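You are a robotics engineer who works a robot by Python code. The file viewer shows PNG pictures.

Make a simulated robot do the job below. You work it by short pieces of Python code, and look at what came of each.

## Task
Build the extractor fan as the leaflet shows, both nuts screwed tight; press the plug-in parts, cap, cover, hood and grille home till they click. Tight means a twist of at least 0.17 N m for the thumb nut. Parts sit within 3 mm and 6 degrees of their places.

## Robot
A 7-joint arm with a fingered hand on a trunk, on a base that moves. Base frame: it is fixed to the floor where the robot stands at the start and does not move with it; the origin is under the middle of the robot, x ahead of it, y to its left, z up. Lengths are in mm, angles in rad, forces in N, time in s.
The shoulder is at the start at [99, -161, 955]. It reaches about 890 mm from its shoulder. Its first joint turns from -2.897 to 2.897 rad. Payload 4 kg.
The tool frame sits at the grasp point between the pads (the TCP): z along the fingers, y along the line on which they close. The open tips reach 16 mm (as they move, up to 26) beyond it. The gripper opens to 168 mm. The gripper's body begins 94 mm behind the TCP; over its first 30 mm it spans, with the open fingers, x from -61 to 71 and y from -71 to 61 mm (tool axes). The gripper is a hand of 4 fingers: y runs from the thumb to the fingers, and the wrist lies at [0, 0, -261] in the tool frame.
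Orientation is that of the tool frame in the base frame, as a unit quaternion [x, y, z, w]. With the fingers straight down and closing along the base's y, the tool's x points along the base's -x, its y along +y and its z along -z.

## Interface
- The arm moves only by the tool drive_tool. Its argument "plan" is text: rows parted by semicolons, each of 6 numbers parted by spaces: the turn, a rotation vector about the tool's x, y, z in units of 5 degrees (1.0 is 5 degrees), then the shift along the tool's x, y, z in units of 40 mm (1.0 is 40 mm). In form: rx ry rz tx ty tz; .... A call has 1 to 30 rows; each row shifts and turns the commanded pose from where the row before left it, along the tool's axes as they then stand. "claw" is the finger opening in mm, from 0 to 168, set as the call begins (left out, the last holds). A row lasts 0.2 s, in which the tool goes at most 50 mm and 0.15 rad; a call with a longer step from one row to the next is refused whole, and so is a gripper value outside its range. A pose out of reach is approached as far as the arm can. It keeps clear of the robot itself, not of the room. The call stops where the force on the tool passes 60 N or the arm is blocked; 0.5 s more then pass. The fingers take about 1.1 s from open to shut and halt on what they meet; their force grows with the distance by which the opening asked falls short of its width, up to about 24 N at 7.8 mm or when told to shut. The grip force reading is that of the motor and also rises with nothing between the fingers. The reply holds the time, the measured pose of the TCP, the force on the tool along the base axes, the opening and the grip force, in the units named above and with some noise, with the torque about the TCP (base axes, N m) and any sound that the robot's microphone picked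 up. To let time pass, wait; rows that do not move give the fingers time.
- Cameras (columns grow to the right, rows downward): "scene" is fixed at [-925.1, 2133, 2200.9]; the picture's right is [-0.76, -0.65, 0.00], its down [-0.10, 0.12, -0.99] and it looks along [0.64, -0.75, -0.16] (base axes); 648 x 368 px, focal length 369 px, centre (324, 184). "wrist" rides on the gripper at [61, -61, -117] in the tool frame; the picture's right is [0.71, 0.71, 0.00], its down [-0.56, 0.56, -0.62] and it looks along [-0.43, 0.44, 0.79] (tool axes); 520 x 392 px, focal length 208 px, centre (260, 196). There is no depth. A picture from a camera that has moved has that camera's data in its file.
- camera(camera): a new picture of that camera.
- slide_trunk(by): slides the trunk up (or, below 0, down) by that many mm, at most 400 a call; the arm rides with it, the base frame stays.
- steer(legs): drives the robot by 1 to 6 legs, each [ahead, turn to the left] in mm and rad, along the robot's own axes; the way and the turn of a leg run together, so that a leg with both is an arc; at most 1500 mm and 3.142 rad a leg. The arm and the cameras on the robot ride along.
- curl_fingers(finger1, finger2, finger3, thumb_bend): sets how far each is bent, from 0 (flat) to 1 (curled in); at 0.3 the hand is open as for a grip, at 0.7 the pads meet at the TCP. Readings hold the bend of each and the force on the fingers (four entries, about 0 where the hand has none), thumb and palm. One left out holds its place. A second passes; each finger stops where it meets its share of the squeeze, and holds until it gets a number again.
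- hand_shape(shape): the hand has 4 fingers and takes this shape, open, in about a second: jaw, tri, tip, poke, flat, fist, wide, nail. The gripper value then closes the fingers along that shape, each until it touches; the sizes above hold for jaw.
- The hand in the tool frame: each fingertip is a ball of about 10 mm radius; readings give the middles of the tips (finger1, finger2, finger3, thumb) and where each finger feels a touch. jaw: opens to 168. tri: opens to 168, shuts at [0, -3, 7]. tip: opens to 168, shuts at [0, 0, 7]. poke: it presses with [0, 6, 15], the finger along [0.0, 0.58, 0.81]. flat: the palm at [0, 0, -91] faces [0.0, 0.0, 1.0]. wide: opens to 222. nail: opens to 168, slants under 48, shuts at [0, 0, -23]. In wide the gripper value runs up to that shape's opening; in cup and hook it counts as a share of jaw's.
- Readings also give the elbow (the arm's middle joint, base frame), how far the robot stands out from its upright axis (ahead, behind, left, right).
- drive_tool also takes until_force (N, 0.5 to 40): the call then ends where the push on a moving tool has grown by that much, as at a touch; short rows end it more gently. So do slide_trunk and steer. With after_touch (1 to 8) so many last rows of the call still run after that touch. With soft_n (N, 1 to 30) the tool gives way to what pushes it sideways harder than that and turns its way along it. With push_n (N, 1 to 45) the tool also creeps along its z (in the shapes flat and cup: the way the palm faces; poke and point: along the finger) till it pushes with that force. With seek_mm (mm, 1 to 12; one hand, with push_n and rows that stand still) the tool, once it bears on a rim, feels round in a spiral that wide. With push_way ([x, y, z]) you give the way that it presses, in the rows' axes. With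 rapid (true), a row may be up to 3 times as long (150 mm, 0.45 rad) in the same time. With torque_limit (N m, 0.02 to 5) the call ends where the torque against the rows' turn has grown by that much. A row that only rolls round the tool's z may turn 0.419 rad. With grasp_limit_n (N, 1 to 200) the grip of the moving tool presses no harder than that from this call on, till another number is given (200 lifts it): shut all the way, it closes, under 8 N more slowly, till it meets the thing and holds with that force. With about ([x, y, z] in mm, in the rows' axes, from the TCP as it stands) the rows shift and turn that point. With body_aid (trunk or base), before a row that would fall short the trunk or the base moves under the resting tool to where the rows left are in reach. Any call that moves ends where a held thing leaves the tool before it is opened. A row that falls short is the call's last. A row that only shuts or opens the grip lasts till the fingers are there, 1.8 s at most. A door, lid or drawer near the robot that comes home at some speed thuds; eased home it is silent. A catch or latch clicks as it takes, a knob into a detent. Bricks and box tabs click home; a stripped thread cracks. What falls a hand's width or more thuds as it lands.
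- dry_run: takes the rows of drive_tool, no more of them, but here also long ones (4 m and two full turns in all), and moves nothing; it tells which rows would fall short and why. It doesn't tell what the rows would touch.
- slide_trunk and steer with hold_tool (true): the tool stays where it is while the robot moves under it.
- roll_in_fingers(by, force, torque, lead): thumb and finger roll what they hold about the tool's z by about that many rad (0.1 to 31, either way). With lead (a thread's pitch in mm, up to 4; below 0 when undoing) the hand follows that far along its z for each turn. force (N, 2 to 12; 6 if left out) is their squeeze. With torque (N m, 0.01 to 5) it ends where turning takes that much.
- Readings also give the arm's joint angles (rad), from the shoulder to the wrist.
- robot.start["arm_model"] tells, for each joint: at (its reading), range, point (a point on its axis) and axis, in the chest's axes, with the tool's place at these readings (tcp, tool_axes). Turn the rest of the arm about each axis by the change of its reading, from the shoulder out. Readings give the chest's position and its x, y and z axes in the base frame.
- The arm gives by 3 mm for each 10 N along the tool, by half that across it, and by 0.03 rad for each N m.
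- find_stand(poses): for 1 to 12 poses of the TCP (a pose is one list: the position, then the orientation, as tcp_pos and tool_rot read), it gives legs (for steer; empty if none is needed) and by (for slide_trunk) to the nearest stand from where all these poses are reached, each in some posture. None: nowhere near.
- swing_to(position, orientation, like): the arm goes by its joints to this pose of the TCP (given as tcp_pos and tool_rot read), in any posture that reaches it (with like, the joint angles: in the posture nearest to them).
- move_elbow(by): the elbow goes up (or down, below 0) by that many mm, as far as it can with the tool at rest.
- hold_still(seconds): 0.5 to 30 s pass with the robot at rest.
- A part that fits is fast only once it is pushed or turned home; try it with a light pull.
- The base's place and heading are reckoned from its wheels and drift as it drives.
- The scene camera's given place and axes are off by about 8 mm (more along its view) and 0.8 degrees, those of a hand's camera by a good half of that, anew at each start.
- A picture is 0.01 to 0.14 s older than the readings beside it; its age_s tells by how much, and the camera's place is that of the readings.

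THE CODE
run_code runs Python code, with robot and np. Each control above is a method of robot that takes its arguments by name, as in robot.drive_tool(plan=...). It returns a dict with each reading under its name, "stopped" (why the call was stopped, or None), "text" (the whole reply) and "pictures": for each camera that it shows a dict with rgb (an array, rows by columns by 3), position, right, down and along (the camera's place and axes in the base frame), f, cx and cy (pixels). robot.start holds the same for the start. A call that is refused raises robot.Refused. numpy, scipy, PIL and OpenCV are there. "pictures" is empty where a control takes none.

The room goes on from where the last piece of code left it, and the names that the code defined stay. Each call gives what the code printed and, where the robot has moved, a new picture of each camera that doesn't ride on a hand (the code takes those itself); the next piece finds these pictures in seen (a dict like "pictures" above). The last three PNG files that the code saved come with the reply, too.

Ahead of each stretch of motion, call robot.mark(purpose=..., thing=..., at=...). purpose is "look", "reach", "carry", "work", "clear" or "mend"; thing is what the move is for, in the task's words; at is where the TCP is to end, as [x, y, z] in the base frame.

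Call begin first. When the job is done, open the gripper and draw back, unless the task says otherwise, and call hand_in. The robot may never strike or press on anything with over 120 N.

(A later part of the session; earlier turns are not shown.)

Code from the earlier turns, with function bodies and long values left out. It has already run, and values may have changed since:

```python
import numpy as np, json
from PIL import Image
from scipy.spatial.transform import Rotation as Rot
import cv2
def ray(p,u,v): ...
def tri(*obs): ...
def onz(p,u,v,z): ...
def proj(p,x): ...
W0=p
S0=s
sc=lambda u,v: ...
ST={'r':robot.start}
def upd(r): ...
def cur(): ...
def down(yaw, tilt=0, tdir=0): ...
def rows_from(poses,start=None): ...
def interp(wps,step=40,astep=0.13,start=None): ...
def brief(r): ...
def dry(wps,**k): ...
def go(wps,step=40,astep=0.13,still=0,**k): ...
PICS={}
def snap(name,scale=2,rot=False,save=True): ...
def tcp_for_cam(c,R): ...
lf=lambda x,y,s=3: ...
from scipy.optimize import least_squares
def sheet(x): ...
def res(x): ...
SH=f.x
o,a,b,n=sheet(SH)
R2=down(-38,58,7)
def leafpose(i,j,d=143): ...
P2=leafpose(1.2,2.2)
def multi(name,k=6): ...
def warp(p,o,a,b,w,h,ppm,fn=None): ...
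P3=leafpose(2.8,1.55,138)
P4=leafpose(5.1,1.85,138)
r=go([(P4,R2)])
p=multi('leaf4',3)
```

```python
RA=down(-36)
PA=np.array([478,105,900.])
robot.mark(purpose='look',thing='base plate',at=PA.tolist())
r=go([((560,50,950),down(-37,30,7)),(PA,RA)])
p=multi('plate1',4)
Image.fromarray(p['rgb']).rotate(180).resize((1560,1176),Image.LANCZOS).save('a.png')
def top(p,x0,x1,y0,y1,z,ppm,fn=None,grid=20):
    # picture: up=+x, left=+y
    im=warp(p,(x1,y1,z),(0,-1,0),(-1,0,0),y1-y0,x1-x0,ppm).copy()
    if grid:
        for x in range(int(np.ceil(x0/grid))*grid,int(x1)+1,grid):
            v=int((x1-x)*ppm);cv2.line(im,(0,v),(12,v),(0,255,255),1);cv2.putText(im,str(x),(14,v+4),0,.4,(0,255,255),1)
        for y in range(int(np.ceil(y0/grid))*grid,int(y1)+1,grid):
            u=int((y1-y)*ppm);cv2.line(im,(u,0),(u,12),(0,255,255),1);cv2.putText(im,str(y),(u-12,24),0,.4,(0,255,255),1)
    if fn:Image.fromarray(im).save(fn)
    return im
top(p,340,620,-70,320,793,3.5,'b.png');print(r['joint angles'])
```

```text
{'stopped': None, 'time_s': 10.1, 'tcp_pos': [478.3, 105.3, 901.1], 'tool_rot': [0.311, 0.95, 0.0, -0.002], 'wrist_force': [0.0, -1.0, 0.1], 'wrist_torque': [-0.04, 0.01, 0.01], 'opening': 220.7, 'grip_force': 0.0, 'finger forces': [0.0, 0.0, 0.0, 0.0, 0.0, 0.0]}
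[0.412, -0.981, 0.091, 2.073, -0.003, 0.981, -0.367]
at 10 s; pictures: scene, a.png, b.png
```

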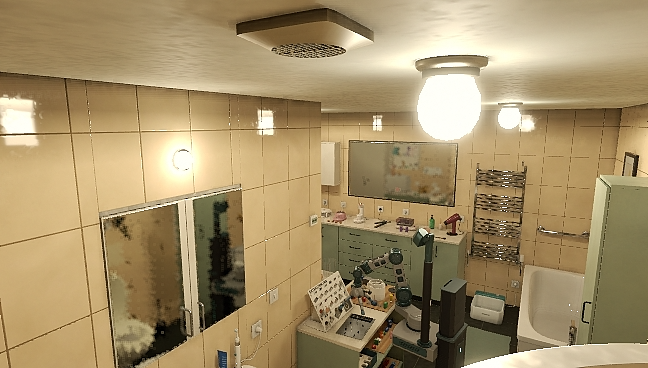

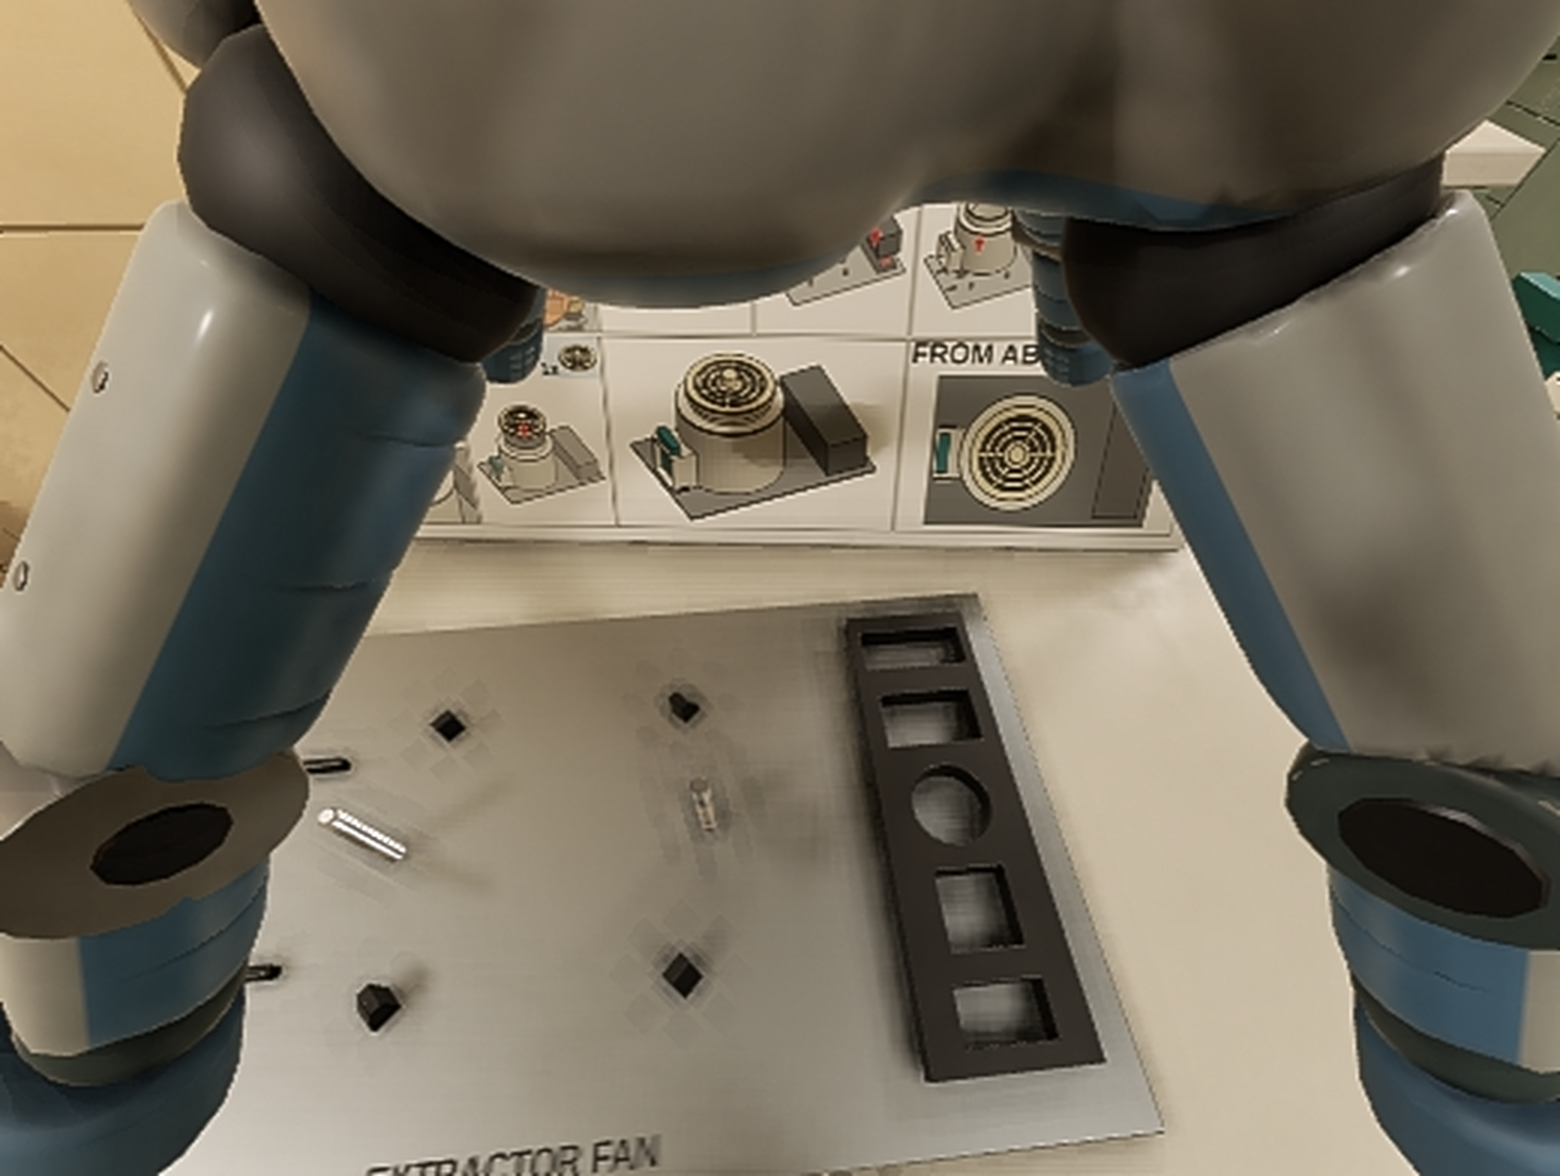

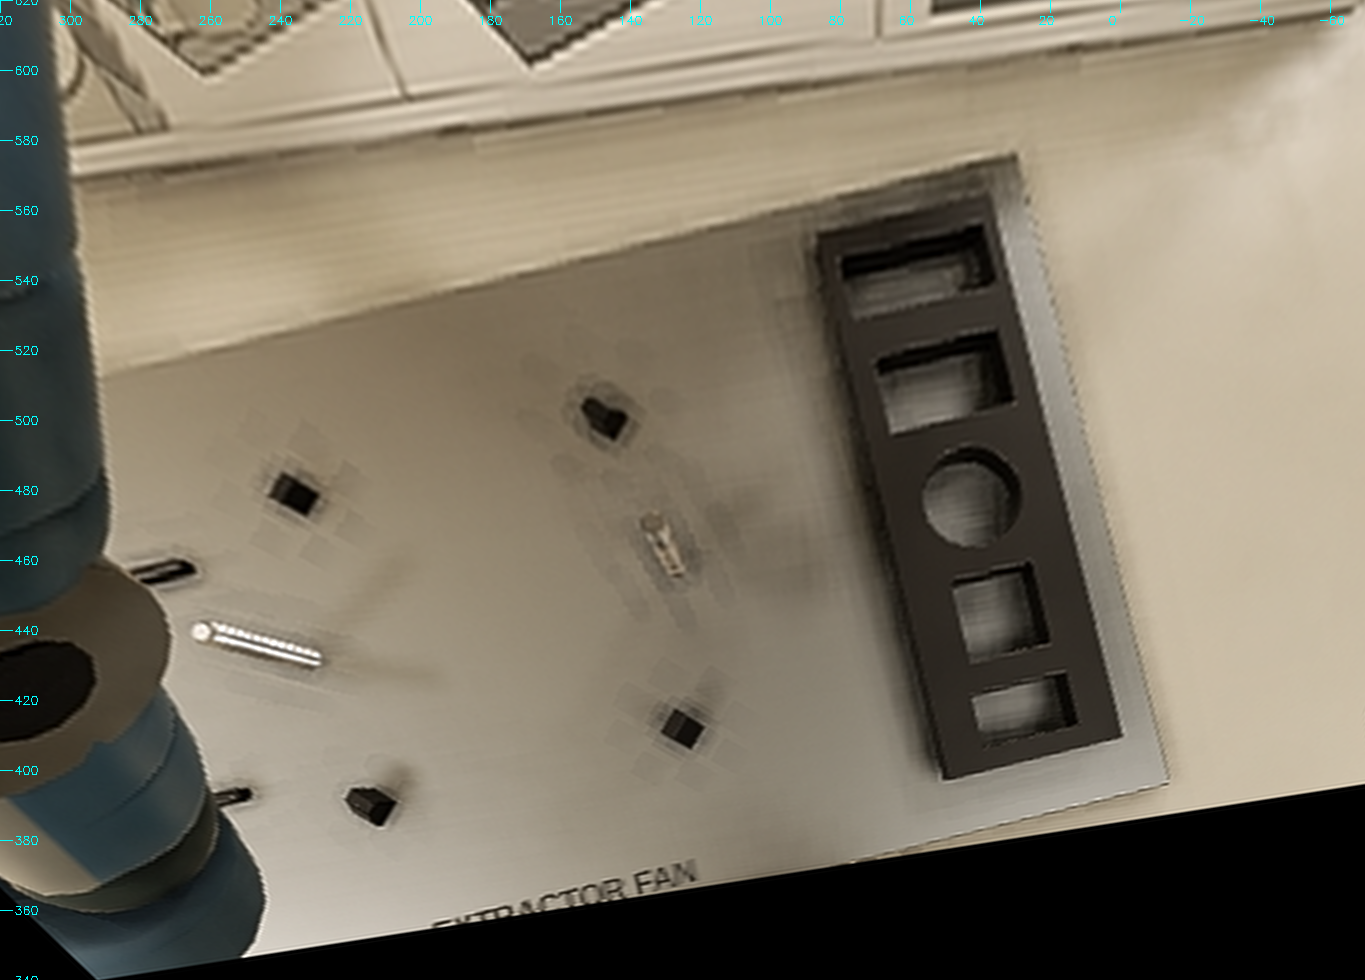

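```python
print(onz(W0,169,132.5,803),onz(W0,47,124,803))
PB=np.array([530,-235,990.])
robot.mark(purpose='look',thing='parts',at=PB.tolist())
r=go([((490,-20,975),RA),(PB,RA)])
p=multi('parts1',4)
Image.fromarray(p['rgb']).rotate(180).resize((1560,1176),Image.LANCZOS).save('a.png')
print(r['joint angles'])
```

```text
[ 478.8 -384.8  803. ] [ 624.6 -553.3  803. ]
{'stopped': None, 'time_s': 13.1, 'tcp_pos': [532.7, -235.1, 989.3], 'tool_rot': [0.309, 0.951, 0.001, 0.001], 'wrist_force': [-1.0, 1.2, -0.5], 'wrist_torque': [0.05, 0.02, 0.0], 'opening': 220.7, 'grip_force': 0.1, 'finger forces': [0.0, 0.0, 0.0, 0.0, 0.0, 0.0]}
[0.86, -0.569, 0.218, 1.59, -0.003, 1.33, -1.23]
at 13 s; pictures: scene, a.png
```

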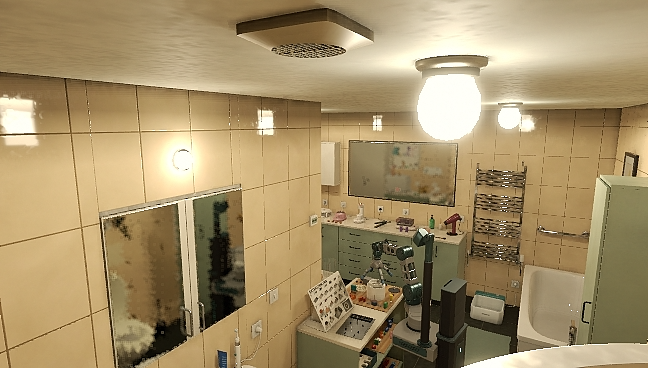

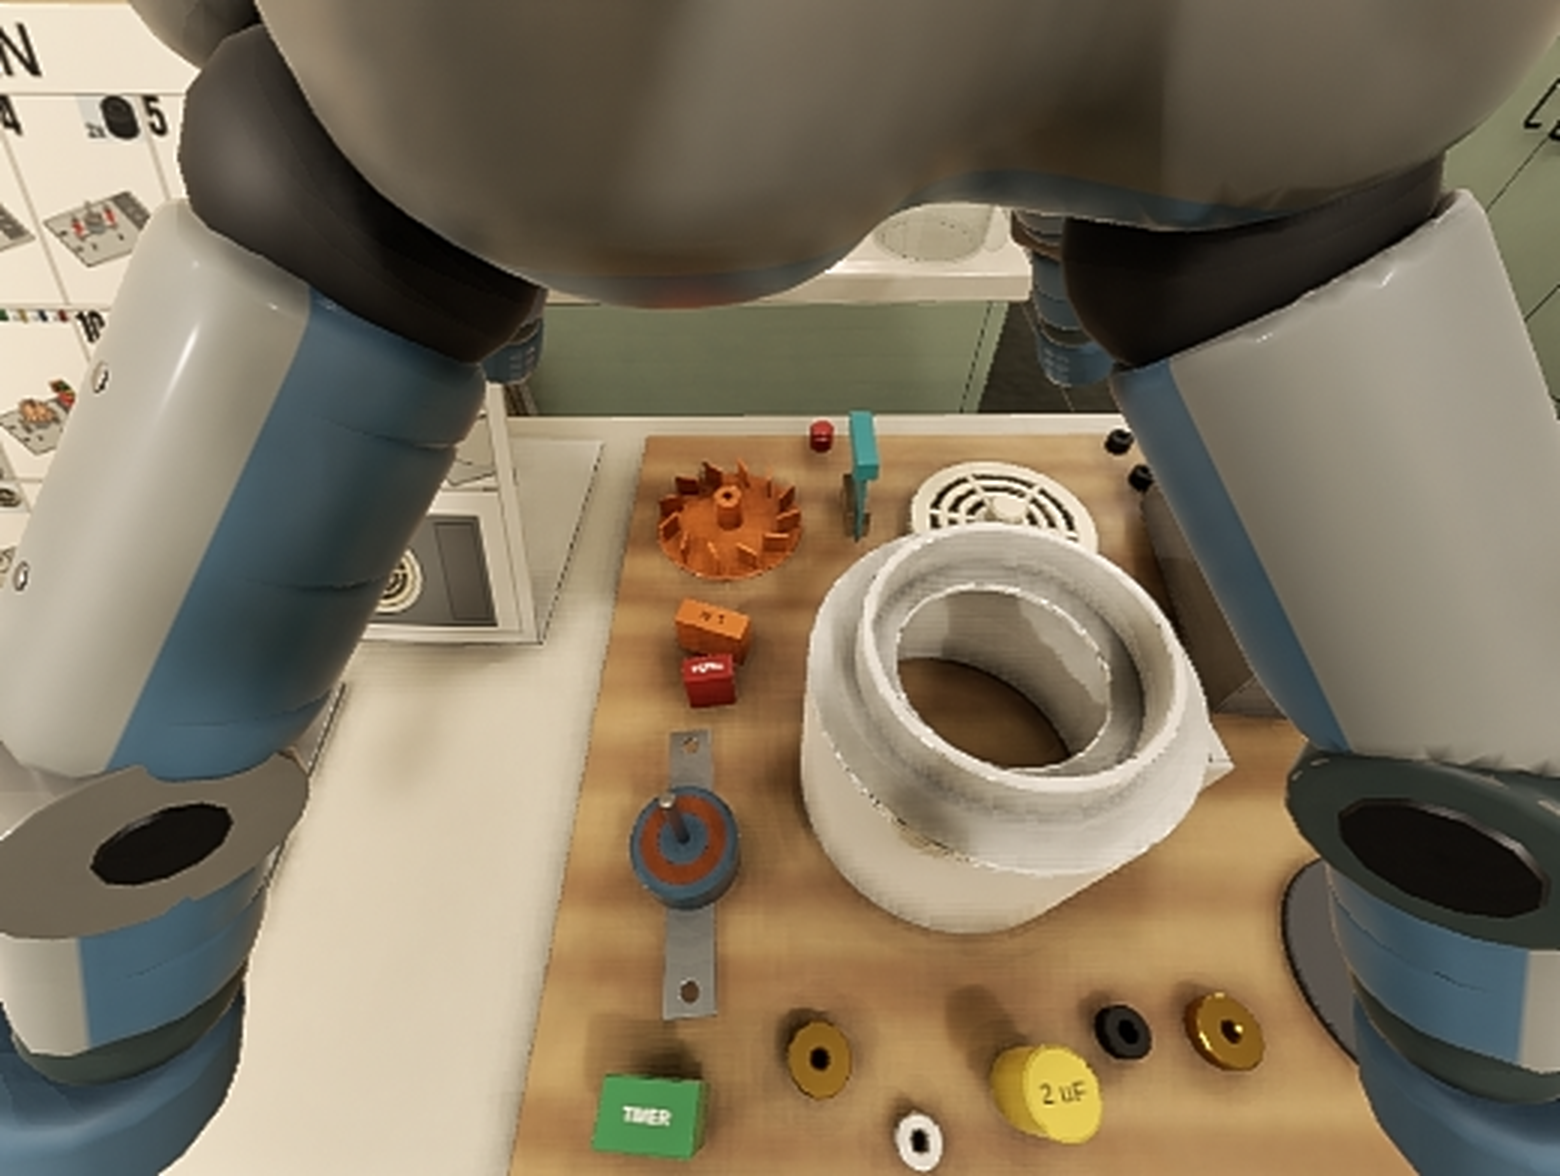

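```python
def R3(name,x,y,s=3): return (PICS[name],520-x/s,392-y/s)
PICS['w0']=W0
for nme,w,uv in (('bush1',(169.3,132.5),(1125,1032)),('nut1',(227,162.5),(820,1060)),('nut2',(148.5,120),(1230,1030)),('spacer',(217,145),(920,1142)),('yellow',(188,146),(1065,1095)),('green',(253,180),(647,1117)),('shaft',(228,218),(667,802)),('red',(212,226),(708,665)),('orange',(204,233),(713,617)),('cap',(158,251),(821,430)),('boardcorner',(200,266),(646,436))):
    print(nme,tri((W0,*w),R3('parts1',*uv)))
for nme,uv in (('b3',(1118,440)),('b4',(1143,477)),('imp',(728,520)),('flap',(860,510)),('grille',(1003,520))):
    print(nme,onz(*R3('parts1',*uv),800))
ps=[robot.camera(camera='wrist') for _ in range(6)]
print(ps[0].keys())
for q in ps:print(q['pictures']['wrist']['position'],q['pictures']['wrist']['along'])
q=list(down(-36).as_quat())
print(robot.find_stand(poses=[[835,-470,815]+q,[420,290,900]+q])['text'])
print(robot.find_stand(poses=[[625,-553,815]+q,[420,290,900]+q])['text'])
im=Image.fromarray(W0['rgb']).crop((250,0,470,200)).resize((1320,1200),Image.LANCZOS);im.save('a.png')
```

```text
bush1 (array([ 481.6, -384.3,  797. ]), [0.4, 0.4])
nut1 (array([ 453.3, -263.8,  797.4]), [0.3, 0.3])
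nut2 (array([ 488. , -424.8,  797.9]), [0.7, 0.7])
spacer (array([ 435.4, -303.2,  799.6]), [0.8, 0.8])
yellow (array([ 456.5, -344.9,  836.1]), [1.3, 1.3])
green (array([ 428.8, -207.8,  831.8]), [1.5, 1.5])
shaft (array([ 521.6, -193.3,  864.9]), [0.8, 0.8])
red (array([ 605.2, -184.6,  825.8]), [1.2, 1.2])
orange (array([ 634.9, -183.3,  829.3]), [1.5, 1.5])
cap (array([ 849.9, -216.6,  789.7]), [2.7, 2.7])
boardcorner (array([821.1, -80.5, 790.8]), [2.2, 2.2])
b3 [ 864.2 -444.   800. ]
b4 [ 823.6 -454.6  800. ]
imp [ 734.4 -167.3  800. ]
flap [ 758.  -255.2  800. ]
grille [ 763.7 -352.   800. ]
dict_keys(['stopped', 'text', 'taken', 'pictures'])
[ 445.6 -248.6 1105.5] [ 0.609   0.0959 -0.7873]
[ 445.6 -248.6 1105.5] [ 0.609   0.0959 -0.7873]
[ 445.6 -248.6 1105.5] [ 0.609   0.0959 -0.7873]
[ 445.6 -248.6 1105.5] [ 0.609   0.0959 -0.7873]
[ 445.6 -248.6 1105.5] [ 0.609   0.0959 -0.7873]
[ 445.6 -248.6 1105.5] [ 0.609   0.0959 -0.7873]
legs: None
by: None
legs: [[0.0, -1.107], [167.7, 0.0], [0.0, 1.368]]
by: 0.0
at 13 s; pictures: scene, a.png
```

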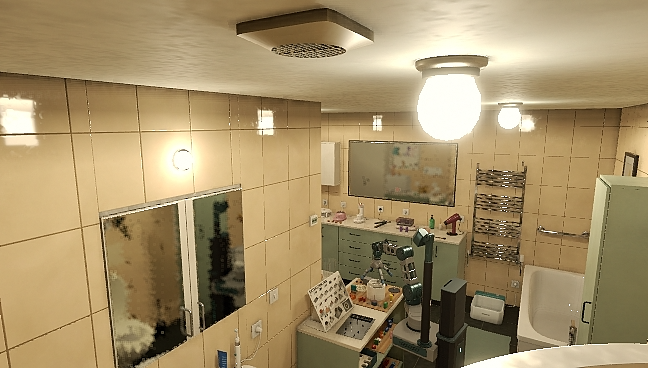

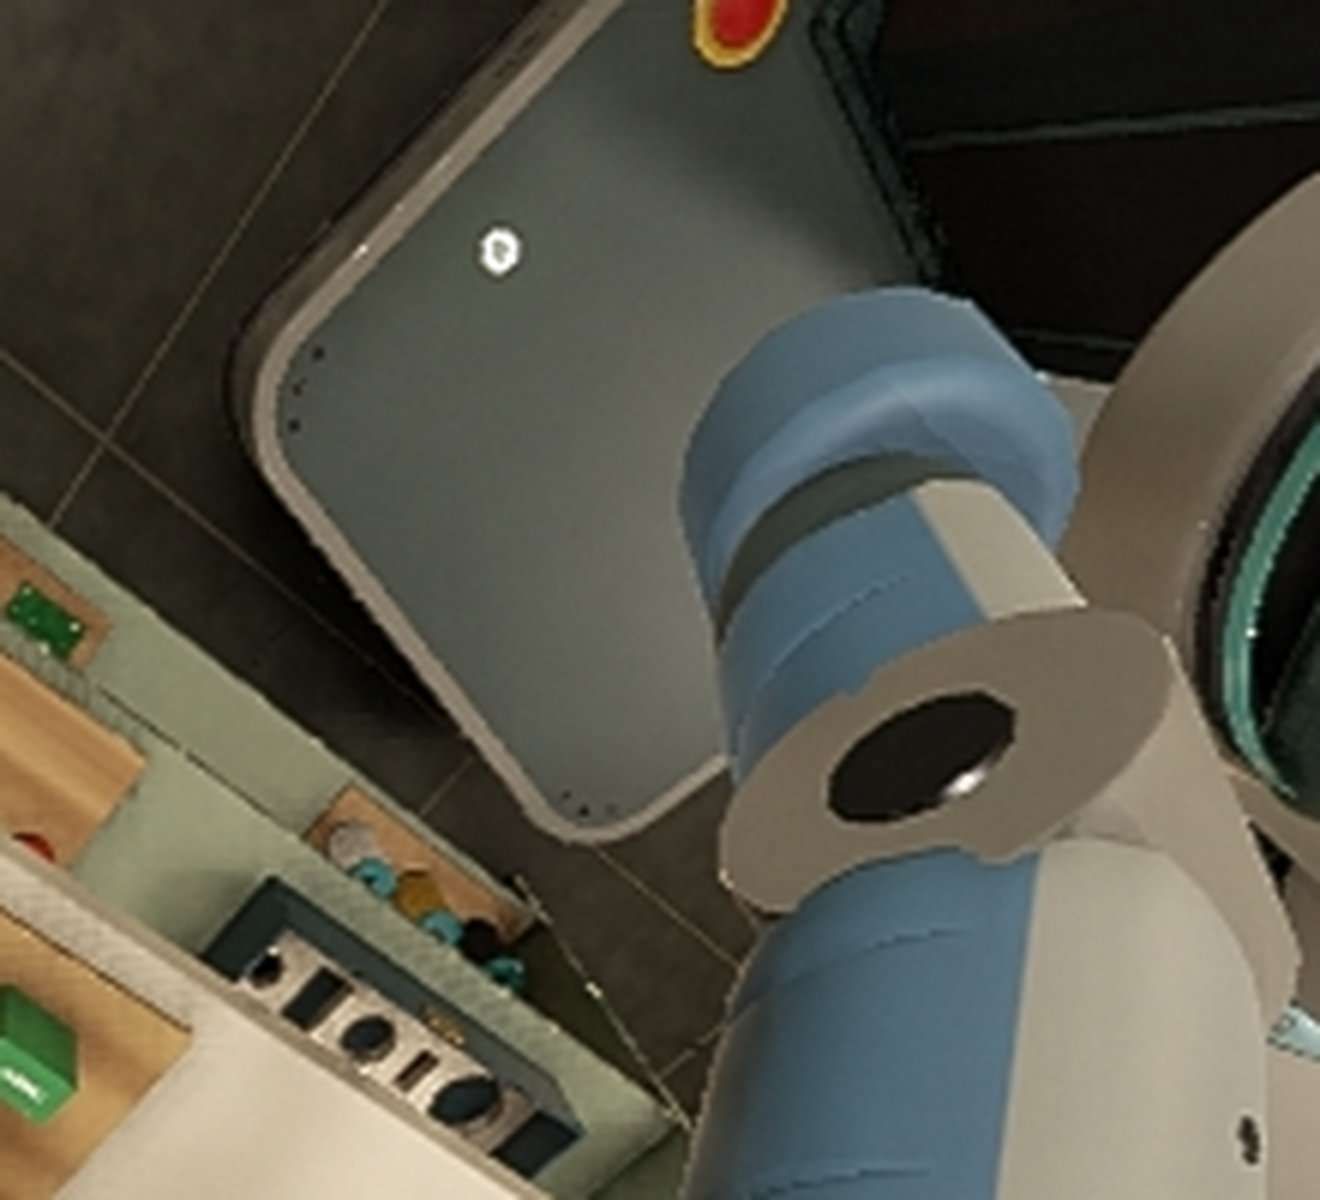

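```python
cr=lambda x,y:(W0,250+x/6,y/6)
for z in (150,200,250,300):
    print(z,[onz(*cr(*uv),z)[:2].tolist() for uv in ((600,0),(280,330),(255,410),(290,500),(530,810),(590,840),(720,765))])
for z in (0,60,100):
    print('cab',z,[onz(*cr(*uv),z)[:2].tolist() for uv in ((0,490),(350,790),(680,1120),(-380,170))])
print('tabletop',[onz(W0,u/2,v/2,788)[:2].tolist() for u,v in ((85,5),(560,320),(720,415))])
print('tub',[onz(S0,u,v,550)[:2].tolist() for u,v in ((518,335),(525,266),(545,345))],'basket',[onz(S0,u,v,0)[:2].tolist() for u,v in ((470,317),(500,324))],'far cabinet',[onz(S0,u,v,0)[:2].tolist() for u,v in ((440,301),(400,295))])
AM=robot.start['arm_model']
def fk(q):
    T=np.eye(4)
    for i in range(7):
        R=Rot.from_rotvec(np.array(AM['axis'][i])/np.linalg.norm(AM['axis'][i])*(q[i]-AM['at'][i])).as_matrix();pt=np.array(AM['point'][i])
        M=np.eye(4);M[:3,:3]=R;M[:3,3]=pt-R@pt;T=T@M
    return T[:3,:3]@np.array(AM['tcp'])+T[:3,3],Rot.from_matrix(T[:3,:3]@np.array(AM['tool_axes']).T)
r=ST['r'];pp,RR=fk(r['joint angles']);print(pp+r['chest position'],r['tcp_pos'],RR.as_quat(),r['tool_rot'],r['chest position'],r['robot x, y, heading'],r['stands out'])
lo,hi=np.array(AM['range']).T
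def ik(p,R,q0):
    def f(q):
        a_,b_=fk(q);return np.r_[a_-p,300*(b_.inv()*R).as_rotvec()]
    s_=least_squares(f,np.clip(q0,lo+.01,hi-.01),bounds=(lo,hi));return s_.x,np.linalg.norm(s_.fun)
for d in (660,680,700,710,720,730):
    q,e=ik(np.array([60+d,0,-225.]),down(-36),np.array(r['joint angles']));print(d,q.round(2),round(e,1))
Image.fromarray(S0['rgb']).crop((380,220,648,368)).resize((1340,740),Image.LANCZOS).save('a.png')
```

```text
150 [[-50.2, -203.3], [192.8, -210.3], [235.3, -185.8], [253.5, -122.9], [256.5, 210.2], [234.1, 270.9], [122.3, 289.2]]
200 [[-35.7, -211.2], [195.6, -217.9], [236.1, -194.5], [253.4, -134.7], [256.3, 182.5], [235.0, 240.2], [128.5, 257.6]]
250 [[-21.2, -219.0], [198.4, -225.4], [236.8, -203.2], [253.3, -146.4], [256.0, 154.7], [235.8, 209.5], [134.7, 226.1]]
300 [[-6.7, -226.9], [201.2, -233.0], [237.6, -211.9], [253.2, -158.2], [255.8, 127.0], [236.6, 178.8], [140.9, 194.5]]
cab 0 [[422.8, -267.2], [370.4, 152.0], [336.4, 743.2], [468.8, -611.3]]
cab 60 [[414.1, -272.2], [364.4, 125.8], [332.1, 687.2], [457.8, -599.0]]
cab 100 [[408.3, -275.6], [360.4, 108.4], [329.2, 649.9], [450.5, -590.8]]
tabletop [[444.9, -610.2], [372.6, -184.5], [318.1, 62.3]]
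tub [[-325.7, -940.7], [-10.5, -2604.1], [-516.9, -925.7]] basket [[394.4, -2010.6], [84.2, -2074.8]] far cabinet [[824.7, -2164.3], [1294.0, -1982.8]]
[ 532.36974049 -234.48402858  990.22930461] [532.7, -235.1, 989.3] [3.09378959e-01 9.50937091e-01 3.66901630e-04 1.78172444e-03] [0.309, 0.951, 0.001, 0.001] [0.3, -0.2, 1035.0] [-2.3, 1.9, -0.0] [645.0, 255.0, 267.0, 349.0]
660 [ 0.27 -0.36  0.91  1.12 -0.    1.11 -0.85] 0.0
680 [ 0.02 -0.02  0.97  1.01 -0.    1.16 -0.94] 0.0
700 [-0.03  0.04  1.1   0.77 -0.    1.27 -0.95] 0.0
710 [-0.16  0.21  1.22  0.54 -0.    1.38 -0.99] 0.0
720 [ 0.   -0.    1.37  0.26 -0.    1.51 -0.94] 1.3
730 [ 0.   -0.    1.37  0.26 -0.    1.49 -0.94] 8.9
at 13 s; pictures: a.png
```

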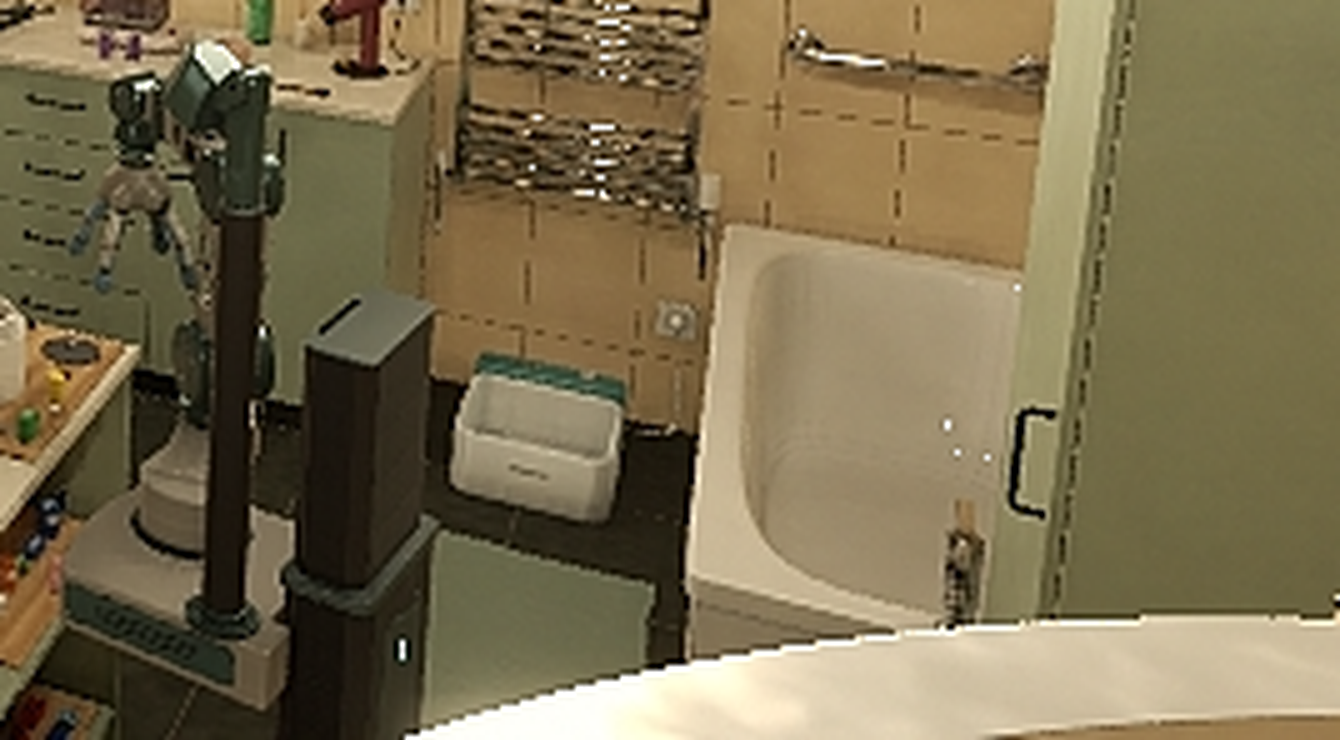

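```python
known=[((428.8,-207.8,831.8),(635,613)),((456.5,-344.9,836.1),(667,563)),((623.6,-70.5,789.4),(441,645)),((580.7,28.2,790.4),(432,685)),((388,-163,790),(635,675)),((521.6,-193.3,864.9),(567,568)),((314,-211,1066),(724,458)),((407,-305,1066),(692,415)),((221,-305,1066),(828,455))]
for X,uv in known: print((proj(S0,X)-np.array(sc(*uv)[1:])).round(1))
def rotcam(p,rv,t=np.zeros(3)):
    q=dict(p);R=Rot.from_rotvec(rv)
    for k in ('right','down','along'):q[k]=R.apply(p[k])
    q['position']=p['position']+t;return q
f=least_squares(lambda x:np.r_[np.concatenate([proj(rotcam(S0,x),X)-np.array(sc(*uv)[1:]) for X,uv in known]),x*30],np.zeros(3));print(f.x,f.fun.round(1))
S1=rotcam(S0,f.x);s1=lambda u,v:(S1,280+u/6,200+v/6)
def ony(p,u,v,y):
    o_,d=ray(p,u,v);return (o_+d*(y-o_[1])/d[1]).round()
for y in (120,160,200,267):
    print(y,[ony(*s1(*uv),y).tolist() for uv in ((682,805),(680,865),(925,905),(920,970),(865,865))])
print('j1',ony(*s1(815,760),0))
print('blue',onz(*s1(493,468),810),'cover',onz(*s1(520,470),840),'filter',onz(*s1(685,542),795),'b3,b4',onz(*s1(462,490),797),onz(*s1(485,492),797))
```

```text
[3.1 3.6]
[3.6 4.1]
[4.2 2. ]
[2.7 1.9]
[4.5 2.4]
[3.2 4.1]
[2.8 4.6]
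[3.4 4.7]
[2.9 4.5]
[ 0.01361927 -0.00731917 -0.01597043] [-0.2  0.   0.2  0.4  1.2 -1.  -0.2 -1.   1.4 -1.3 -0.1  0.8 -0.9  0.8
 -0.5  1.  -0.9  0.4  0.4 -0.2 -0.5]
120 [[175.0, 120.0, 817.0], [177.0, 120.0, 744.0], [-105.0, 120.0, 813.0], [-102.0, 120.0, 738.0], [-39.0, 120.0, 831.0]]
160 [[154.0, 160.0, 845.0], [155.0, 160.0, 773.0], [-121.0, 160.0, 840.0], [-119.0, 160.0, 767.0], [-57.0, 160.0, 858.0]]
200 [[132.0, 200.0, 872.0], [133.0, 200.0, 802.0], [-138.0, 200.0, 868.0], [-135.0, 200.0, 796.0], [-74.0, 200.0, 885.0]]
267 [[95.0, 267.0, 918.0], [96.0, 267.0, 851.0], [-165.0, 267.0, 914.0], [-162.0, 267.0, 845.0], [-104.0, 267.0, 931.0]]
j1 [ 76.   0. 852.]
blue [ 852.8 -514.7  810. ] cover [ 779.  -476.1  840. ] filter [ 516.3 -498.9  795. ] b3,b4 [ 861.3 -444.9  797. ] [ 830.3 -460.1  797. ]
at 13 s; pictures: none, as the robot has not moved
```

```python
print(robot.mark(purpose='reach',thing='rubber bushes',at=[707,-488,990]))
r=upd(robot.steer(legs=[[-40,-1.403],[330,0],[94,1.571],[40,0]]))
brief(r);print(r['robot x, y, heading'],r['chest position'],r['chest axes'],r['joint angles'])
p=multi('parts2',4)
Image.fromarray(p['rgb']).rotate(180).resize((1560,1176),Image.LANCZOS).save('a.png')
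```

```text
{'pictures': {}}
{'stopped': None, 'time_s': 23.6, 'tcp_pos': [703.8, -480.3, 987.5], 'tool_rot': [0.216, 0.976, 0.001, 0.001], 'wrist_force': [-0.2, -0.3, -0.2], 'wrist_torque': [-0.02, -0.04, 0.0], 'opening': 220.7, 'grip_force': 0.1, 'finger forces': [0.0, 0.0, 0.0, 0.0, 0.0, 0.1]}
[136.2, -346.5, 0.192] [137.0, -350.3, 1034.0] [[0.982, 0.1889, -0.0001], [-0.1889, 0.982, 0.0001], [0.0001, 0.0, 1.0]] [0.859, -0.565, 0.22, 1.592, -0.003, 1.33, -1.232]
at 24 s; pictures: scene, a.png
```

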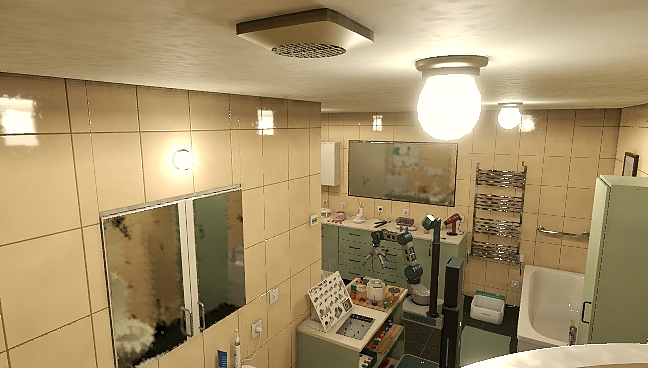

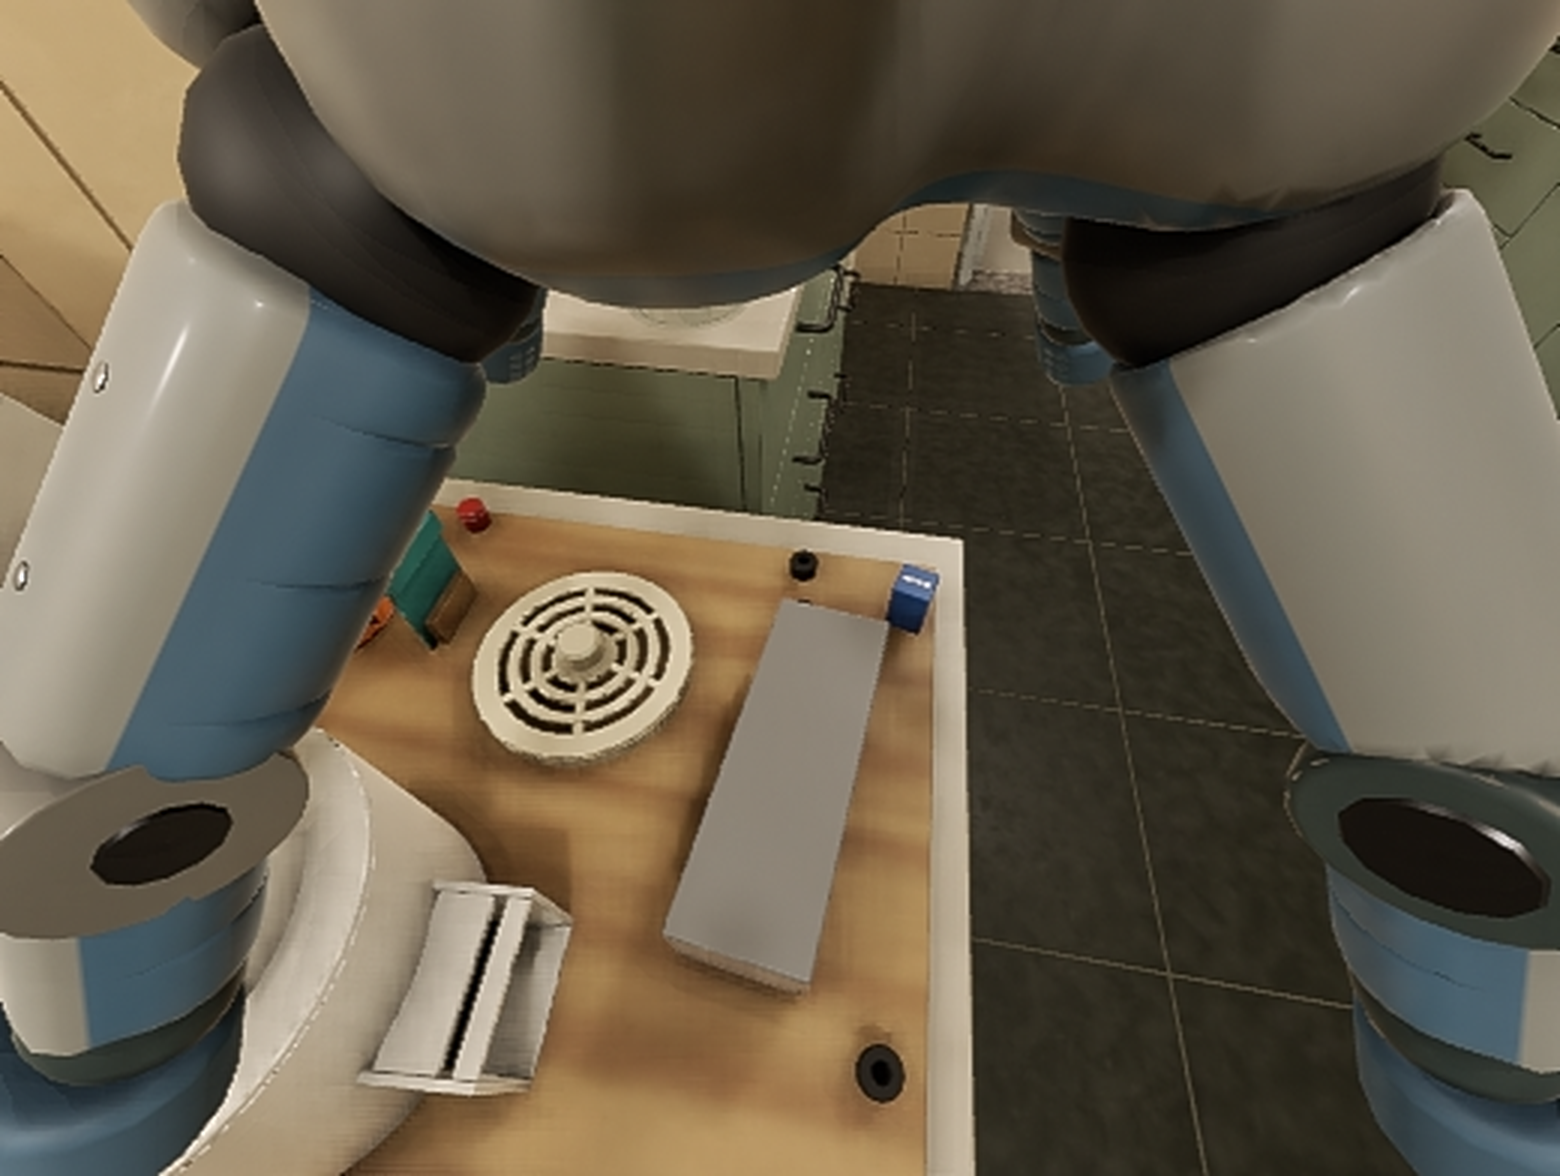

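```python
def zoom(name,x,y,h=15,k=12,s=3):
    # x,y in the rotated, s-times picture
    im=Image.fromarray(PICS[name]['rgb']).rotate(180)
    cx,cy=int(round(x/s)),int(round(y/s))
    a_=np.array(im.crop((cx-h,cy-h,cx+h,cy+h)).resize((2*h*k,2*h*k),Image.BICUBIC)).astype(float)
    return (255*(a_/255)**0.6).astype(np.uint8)
rows=[np.hstack([zoom('parts2',880,1073),zoom('parts2',803,565),zoom('parts2',473,515),zoom('parts2',913,598)]),
np.hstack([zoom('parts1',1125,1032),zoom('parts1',1130,458),zoom('parts1',1225,1030),zoom('parts1',920,1132)]),
np.hstack([zoom('w0',1560-169.3*3,1176-132.5*3),zoom('w0',1560-47*3,1176-124*3),zoom('w0',1560-148.5*3,1176-120*3),zoom('w0',1560-217*3,1176-145*3)])]
Image.fromarray(np.vstack(rows)).save('a.png')
top(PICS['parts2'],580,900,-600,-200,800,3.5,'b.png');
```

```text
at 24 s; pictures: a.png, b.png
```

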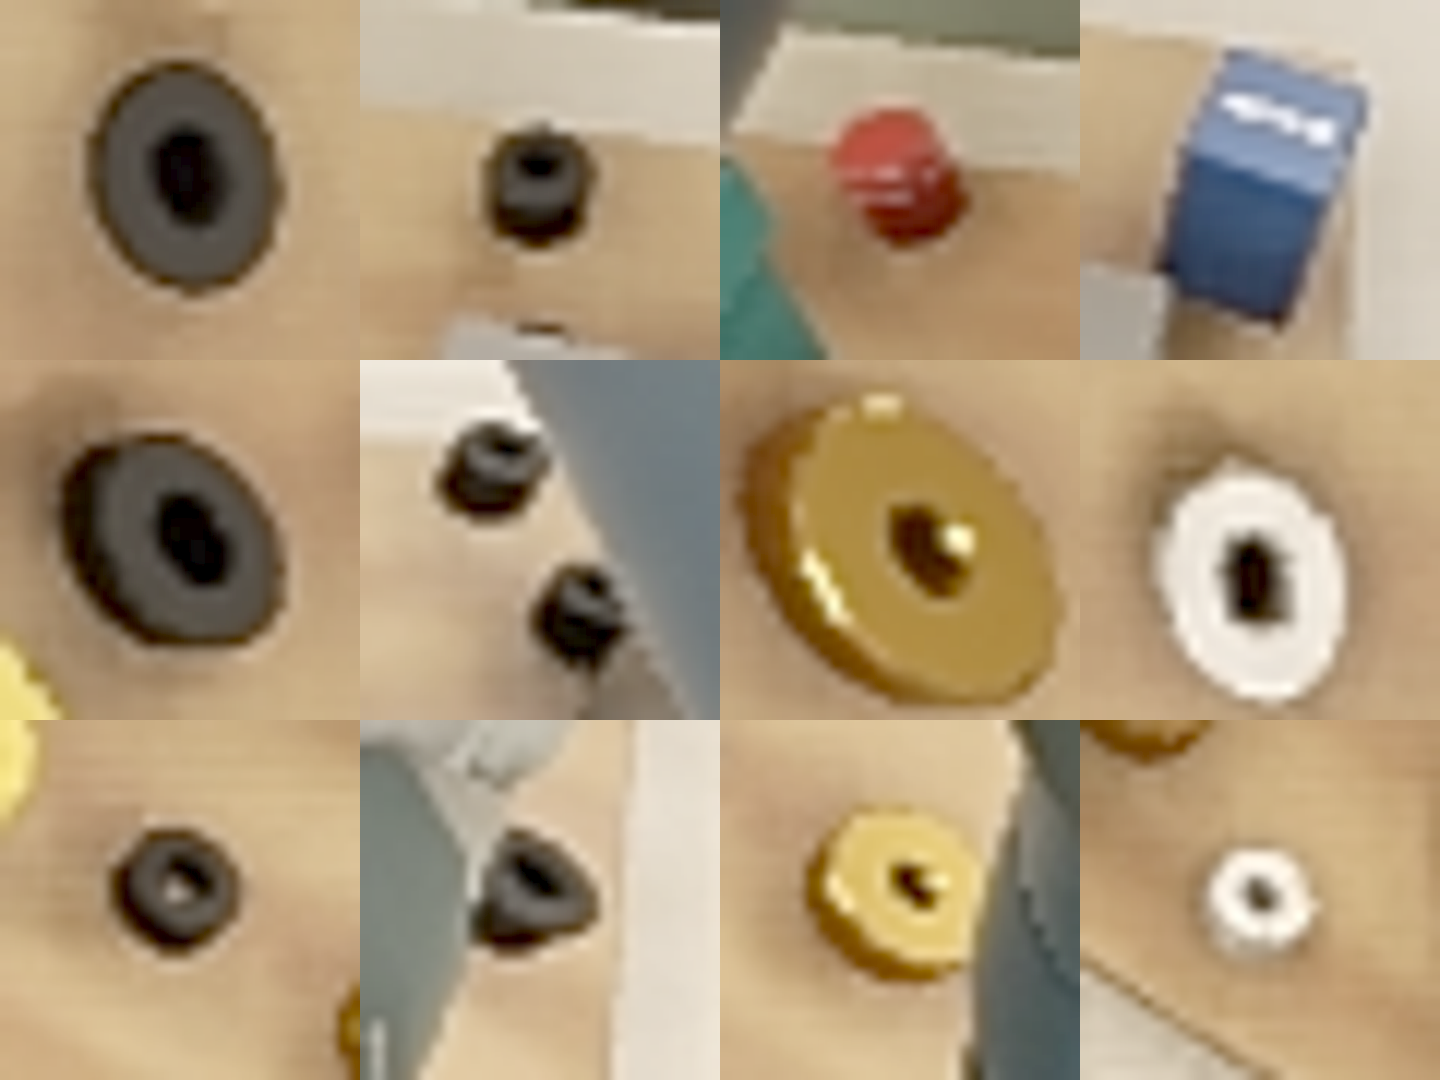

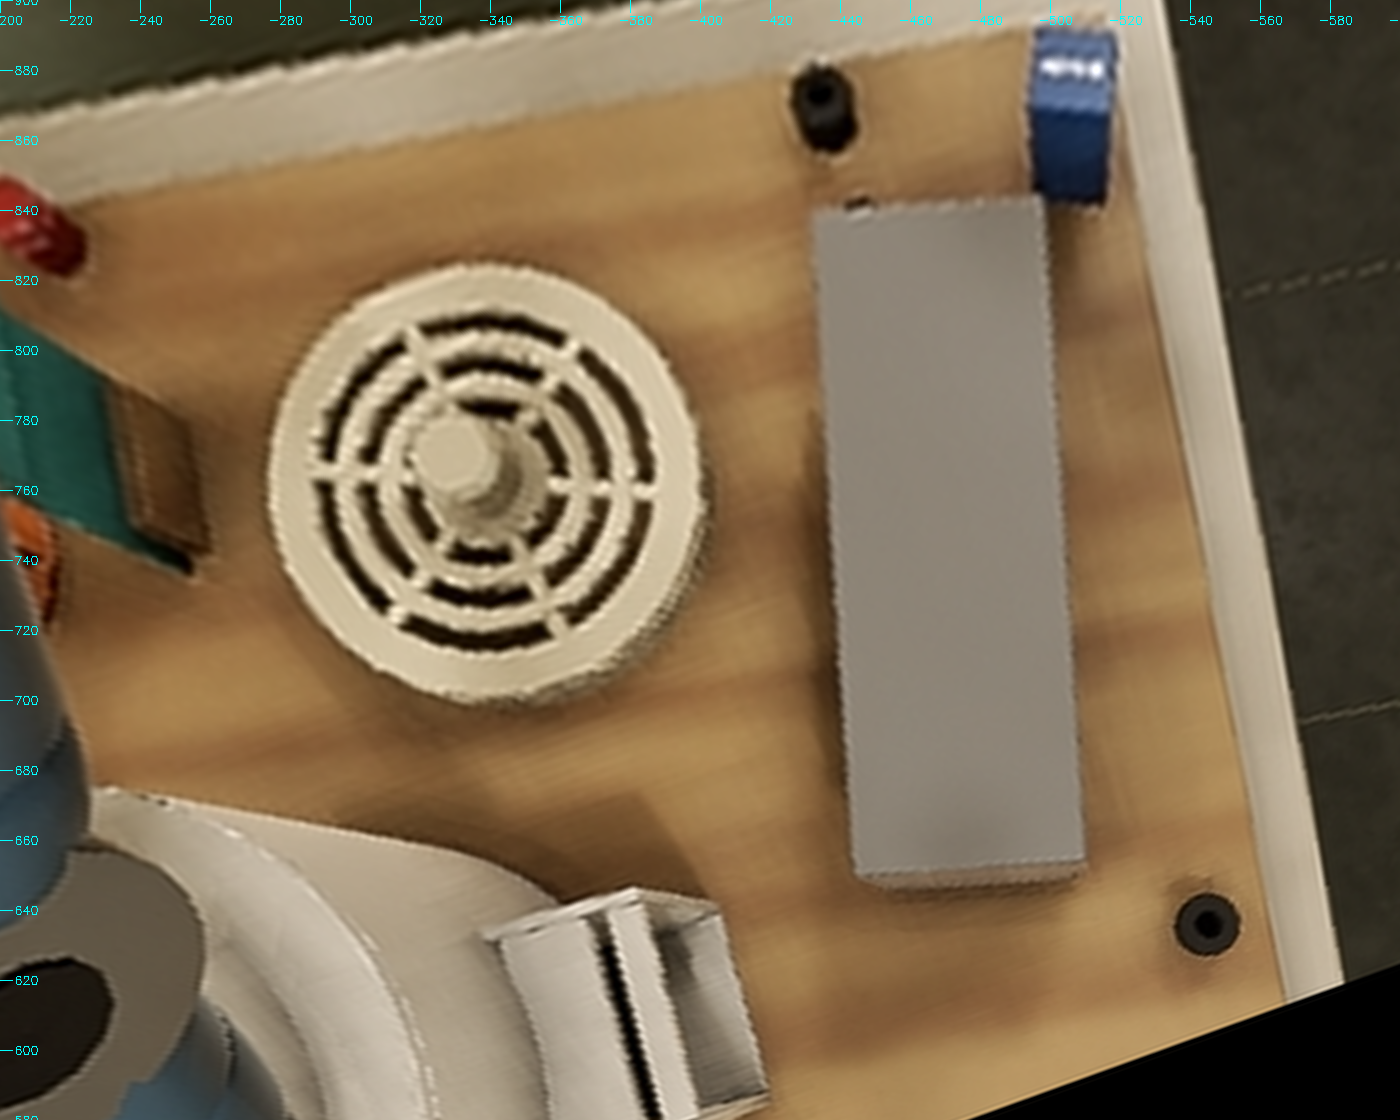

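```python
robot.mark(purpose='reach',thing='rubber bush',at=[636,-545,790])
r=upd(robot.hand_shape(shape='nail'));print(r['fingertips'],r['opening'],r['bend'])
r=go([((636,-545,880),down(0))],step=25,claw=28,still=2)
print(r['fingertips'],r['bend'],r['joint angles'])
p=multi('b2a',4)
def show(name,fn='a.png',s=3):
    Image.fromarray(PICS[name]['rgb']).rotate(180).resize((520*s,392*s),Image.LANCZOS).save(fn)
show('b2a')
q=robot.camera(camera='scene')['pictures']['scene']
Image.fromarray(q['rgb']).crop((350,230,440,310)).resize((1080,960),Image.LANCZOS).save('b.png')
```

```text
[[123.7, 0.1, -12.7], [-0.3, 93.4, 6.4], [-124.9, -0.3, -11.4], [0.2, -94.0, 6.9]] 167.2 [0.04, 0.29, 0.05, 0.3]
{'stopped': None, 'time_s': 26.7, 'tcp_pos': [635.2, -545.9, 880.8], 'tool_rot': [0.005, 1.0, 0.001, 0.0], 'wrist_force': [0.3, 0.0, 0.9], 'wrist_torque': [-0.01, 0.03, 0.01], 'opening': 29.6, 'grip_force': 0.0, 'finger forces': [0.0, 0.0, 0.0, 0.0, 0.0, 0.1]}
  >> mean force: [-0.08, 0.39, 0.09]
[[124.2, 0.7, -11.9], [-0.3, 25.1, -23.1], [-124.5, -0.3, -13.0], [0.3, -23.0, -24.0]] [0.05, 0.7, 0.04, 0.47] [1.094, -0.679, 0.227, 1.976, -0.005, 0.941, -1.784]
at 27 s; pictures: scene, a.png, b.png
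```

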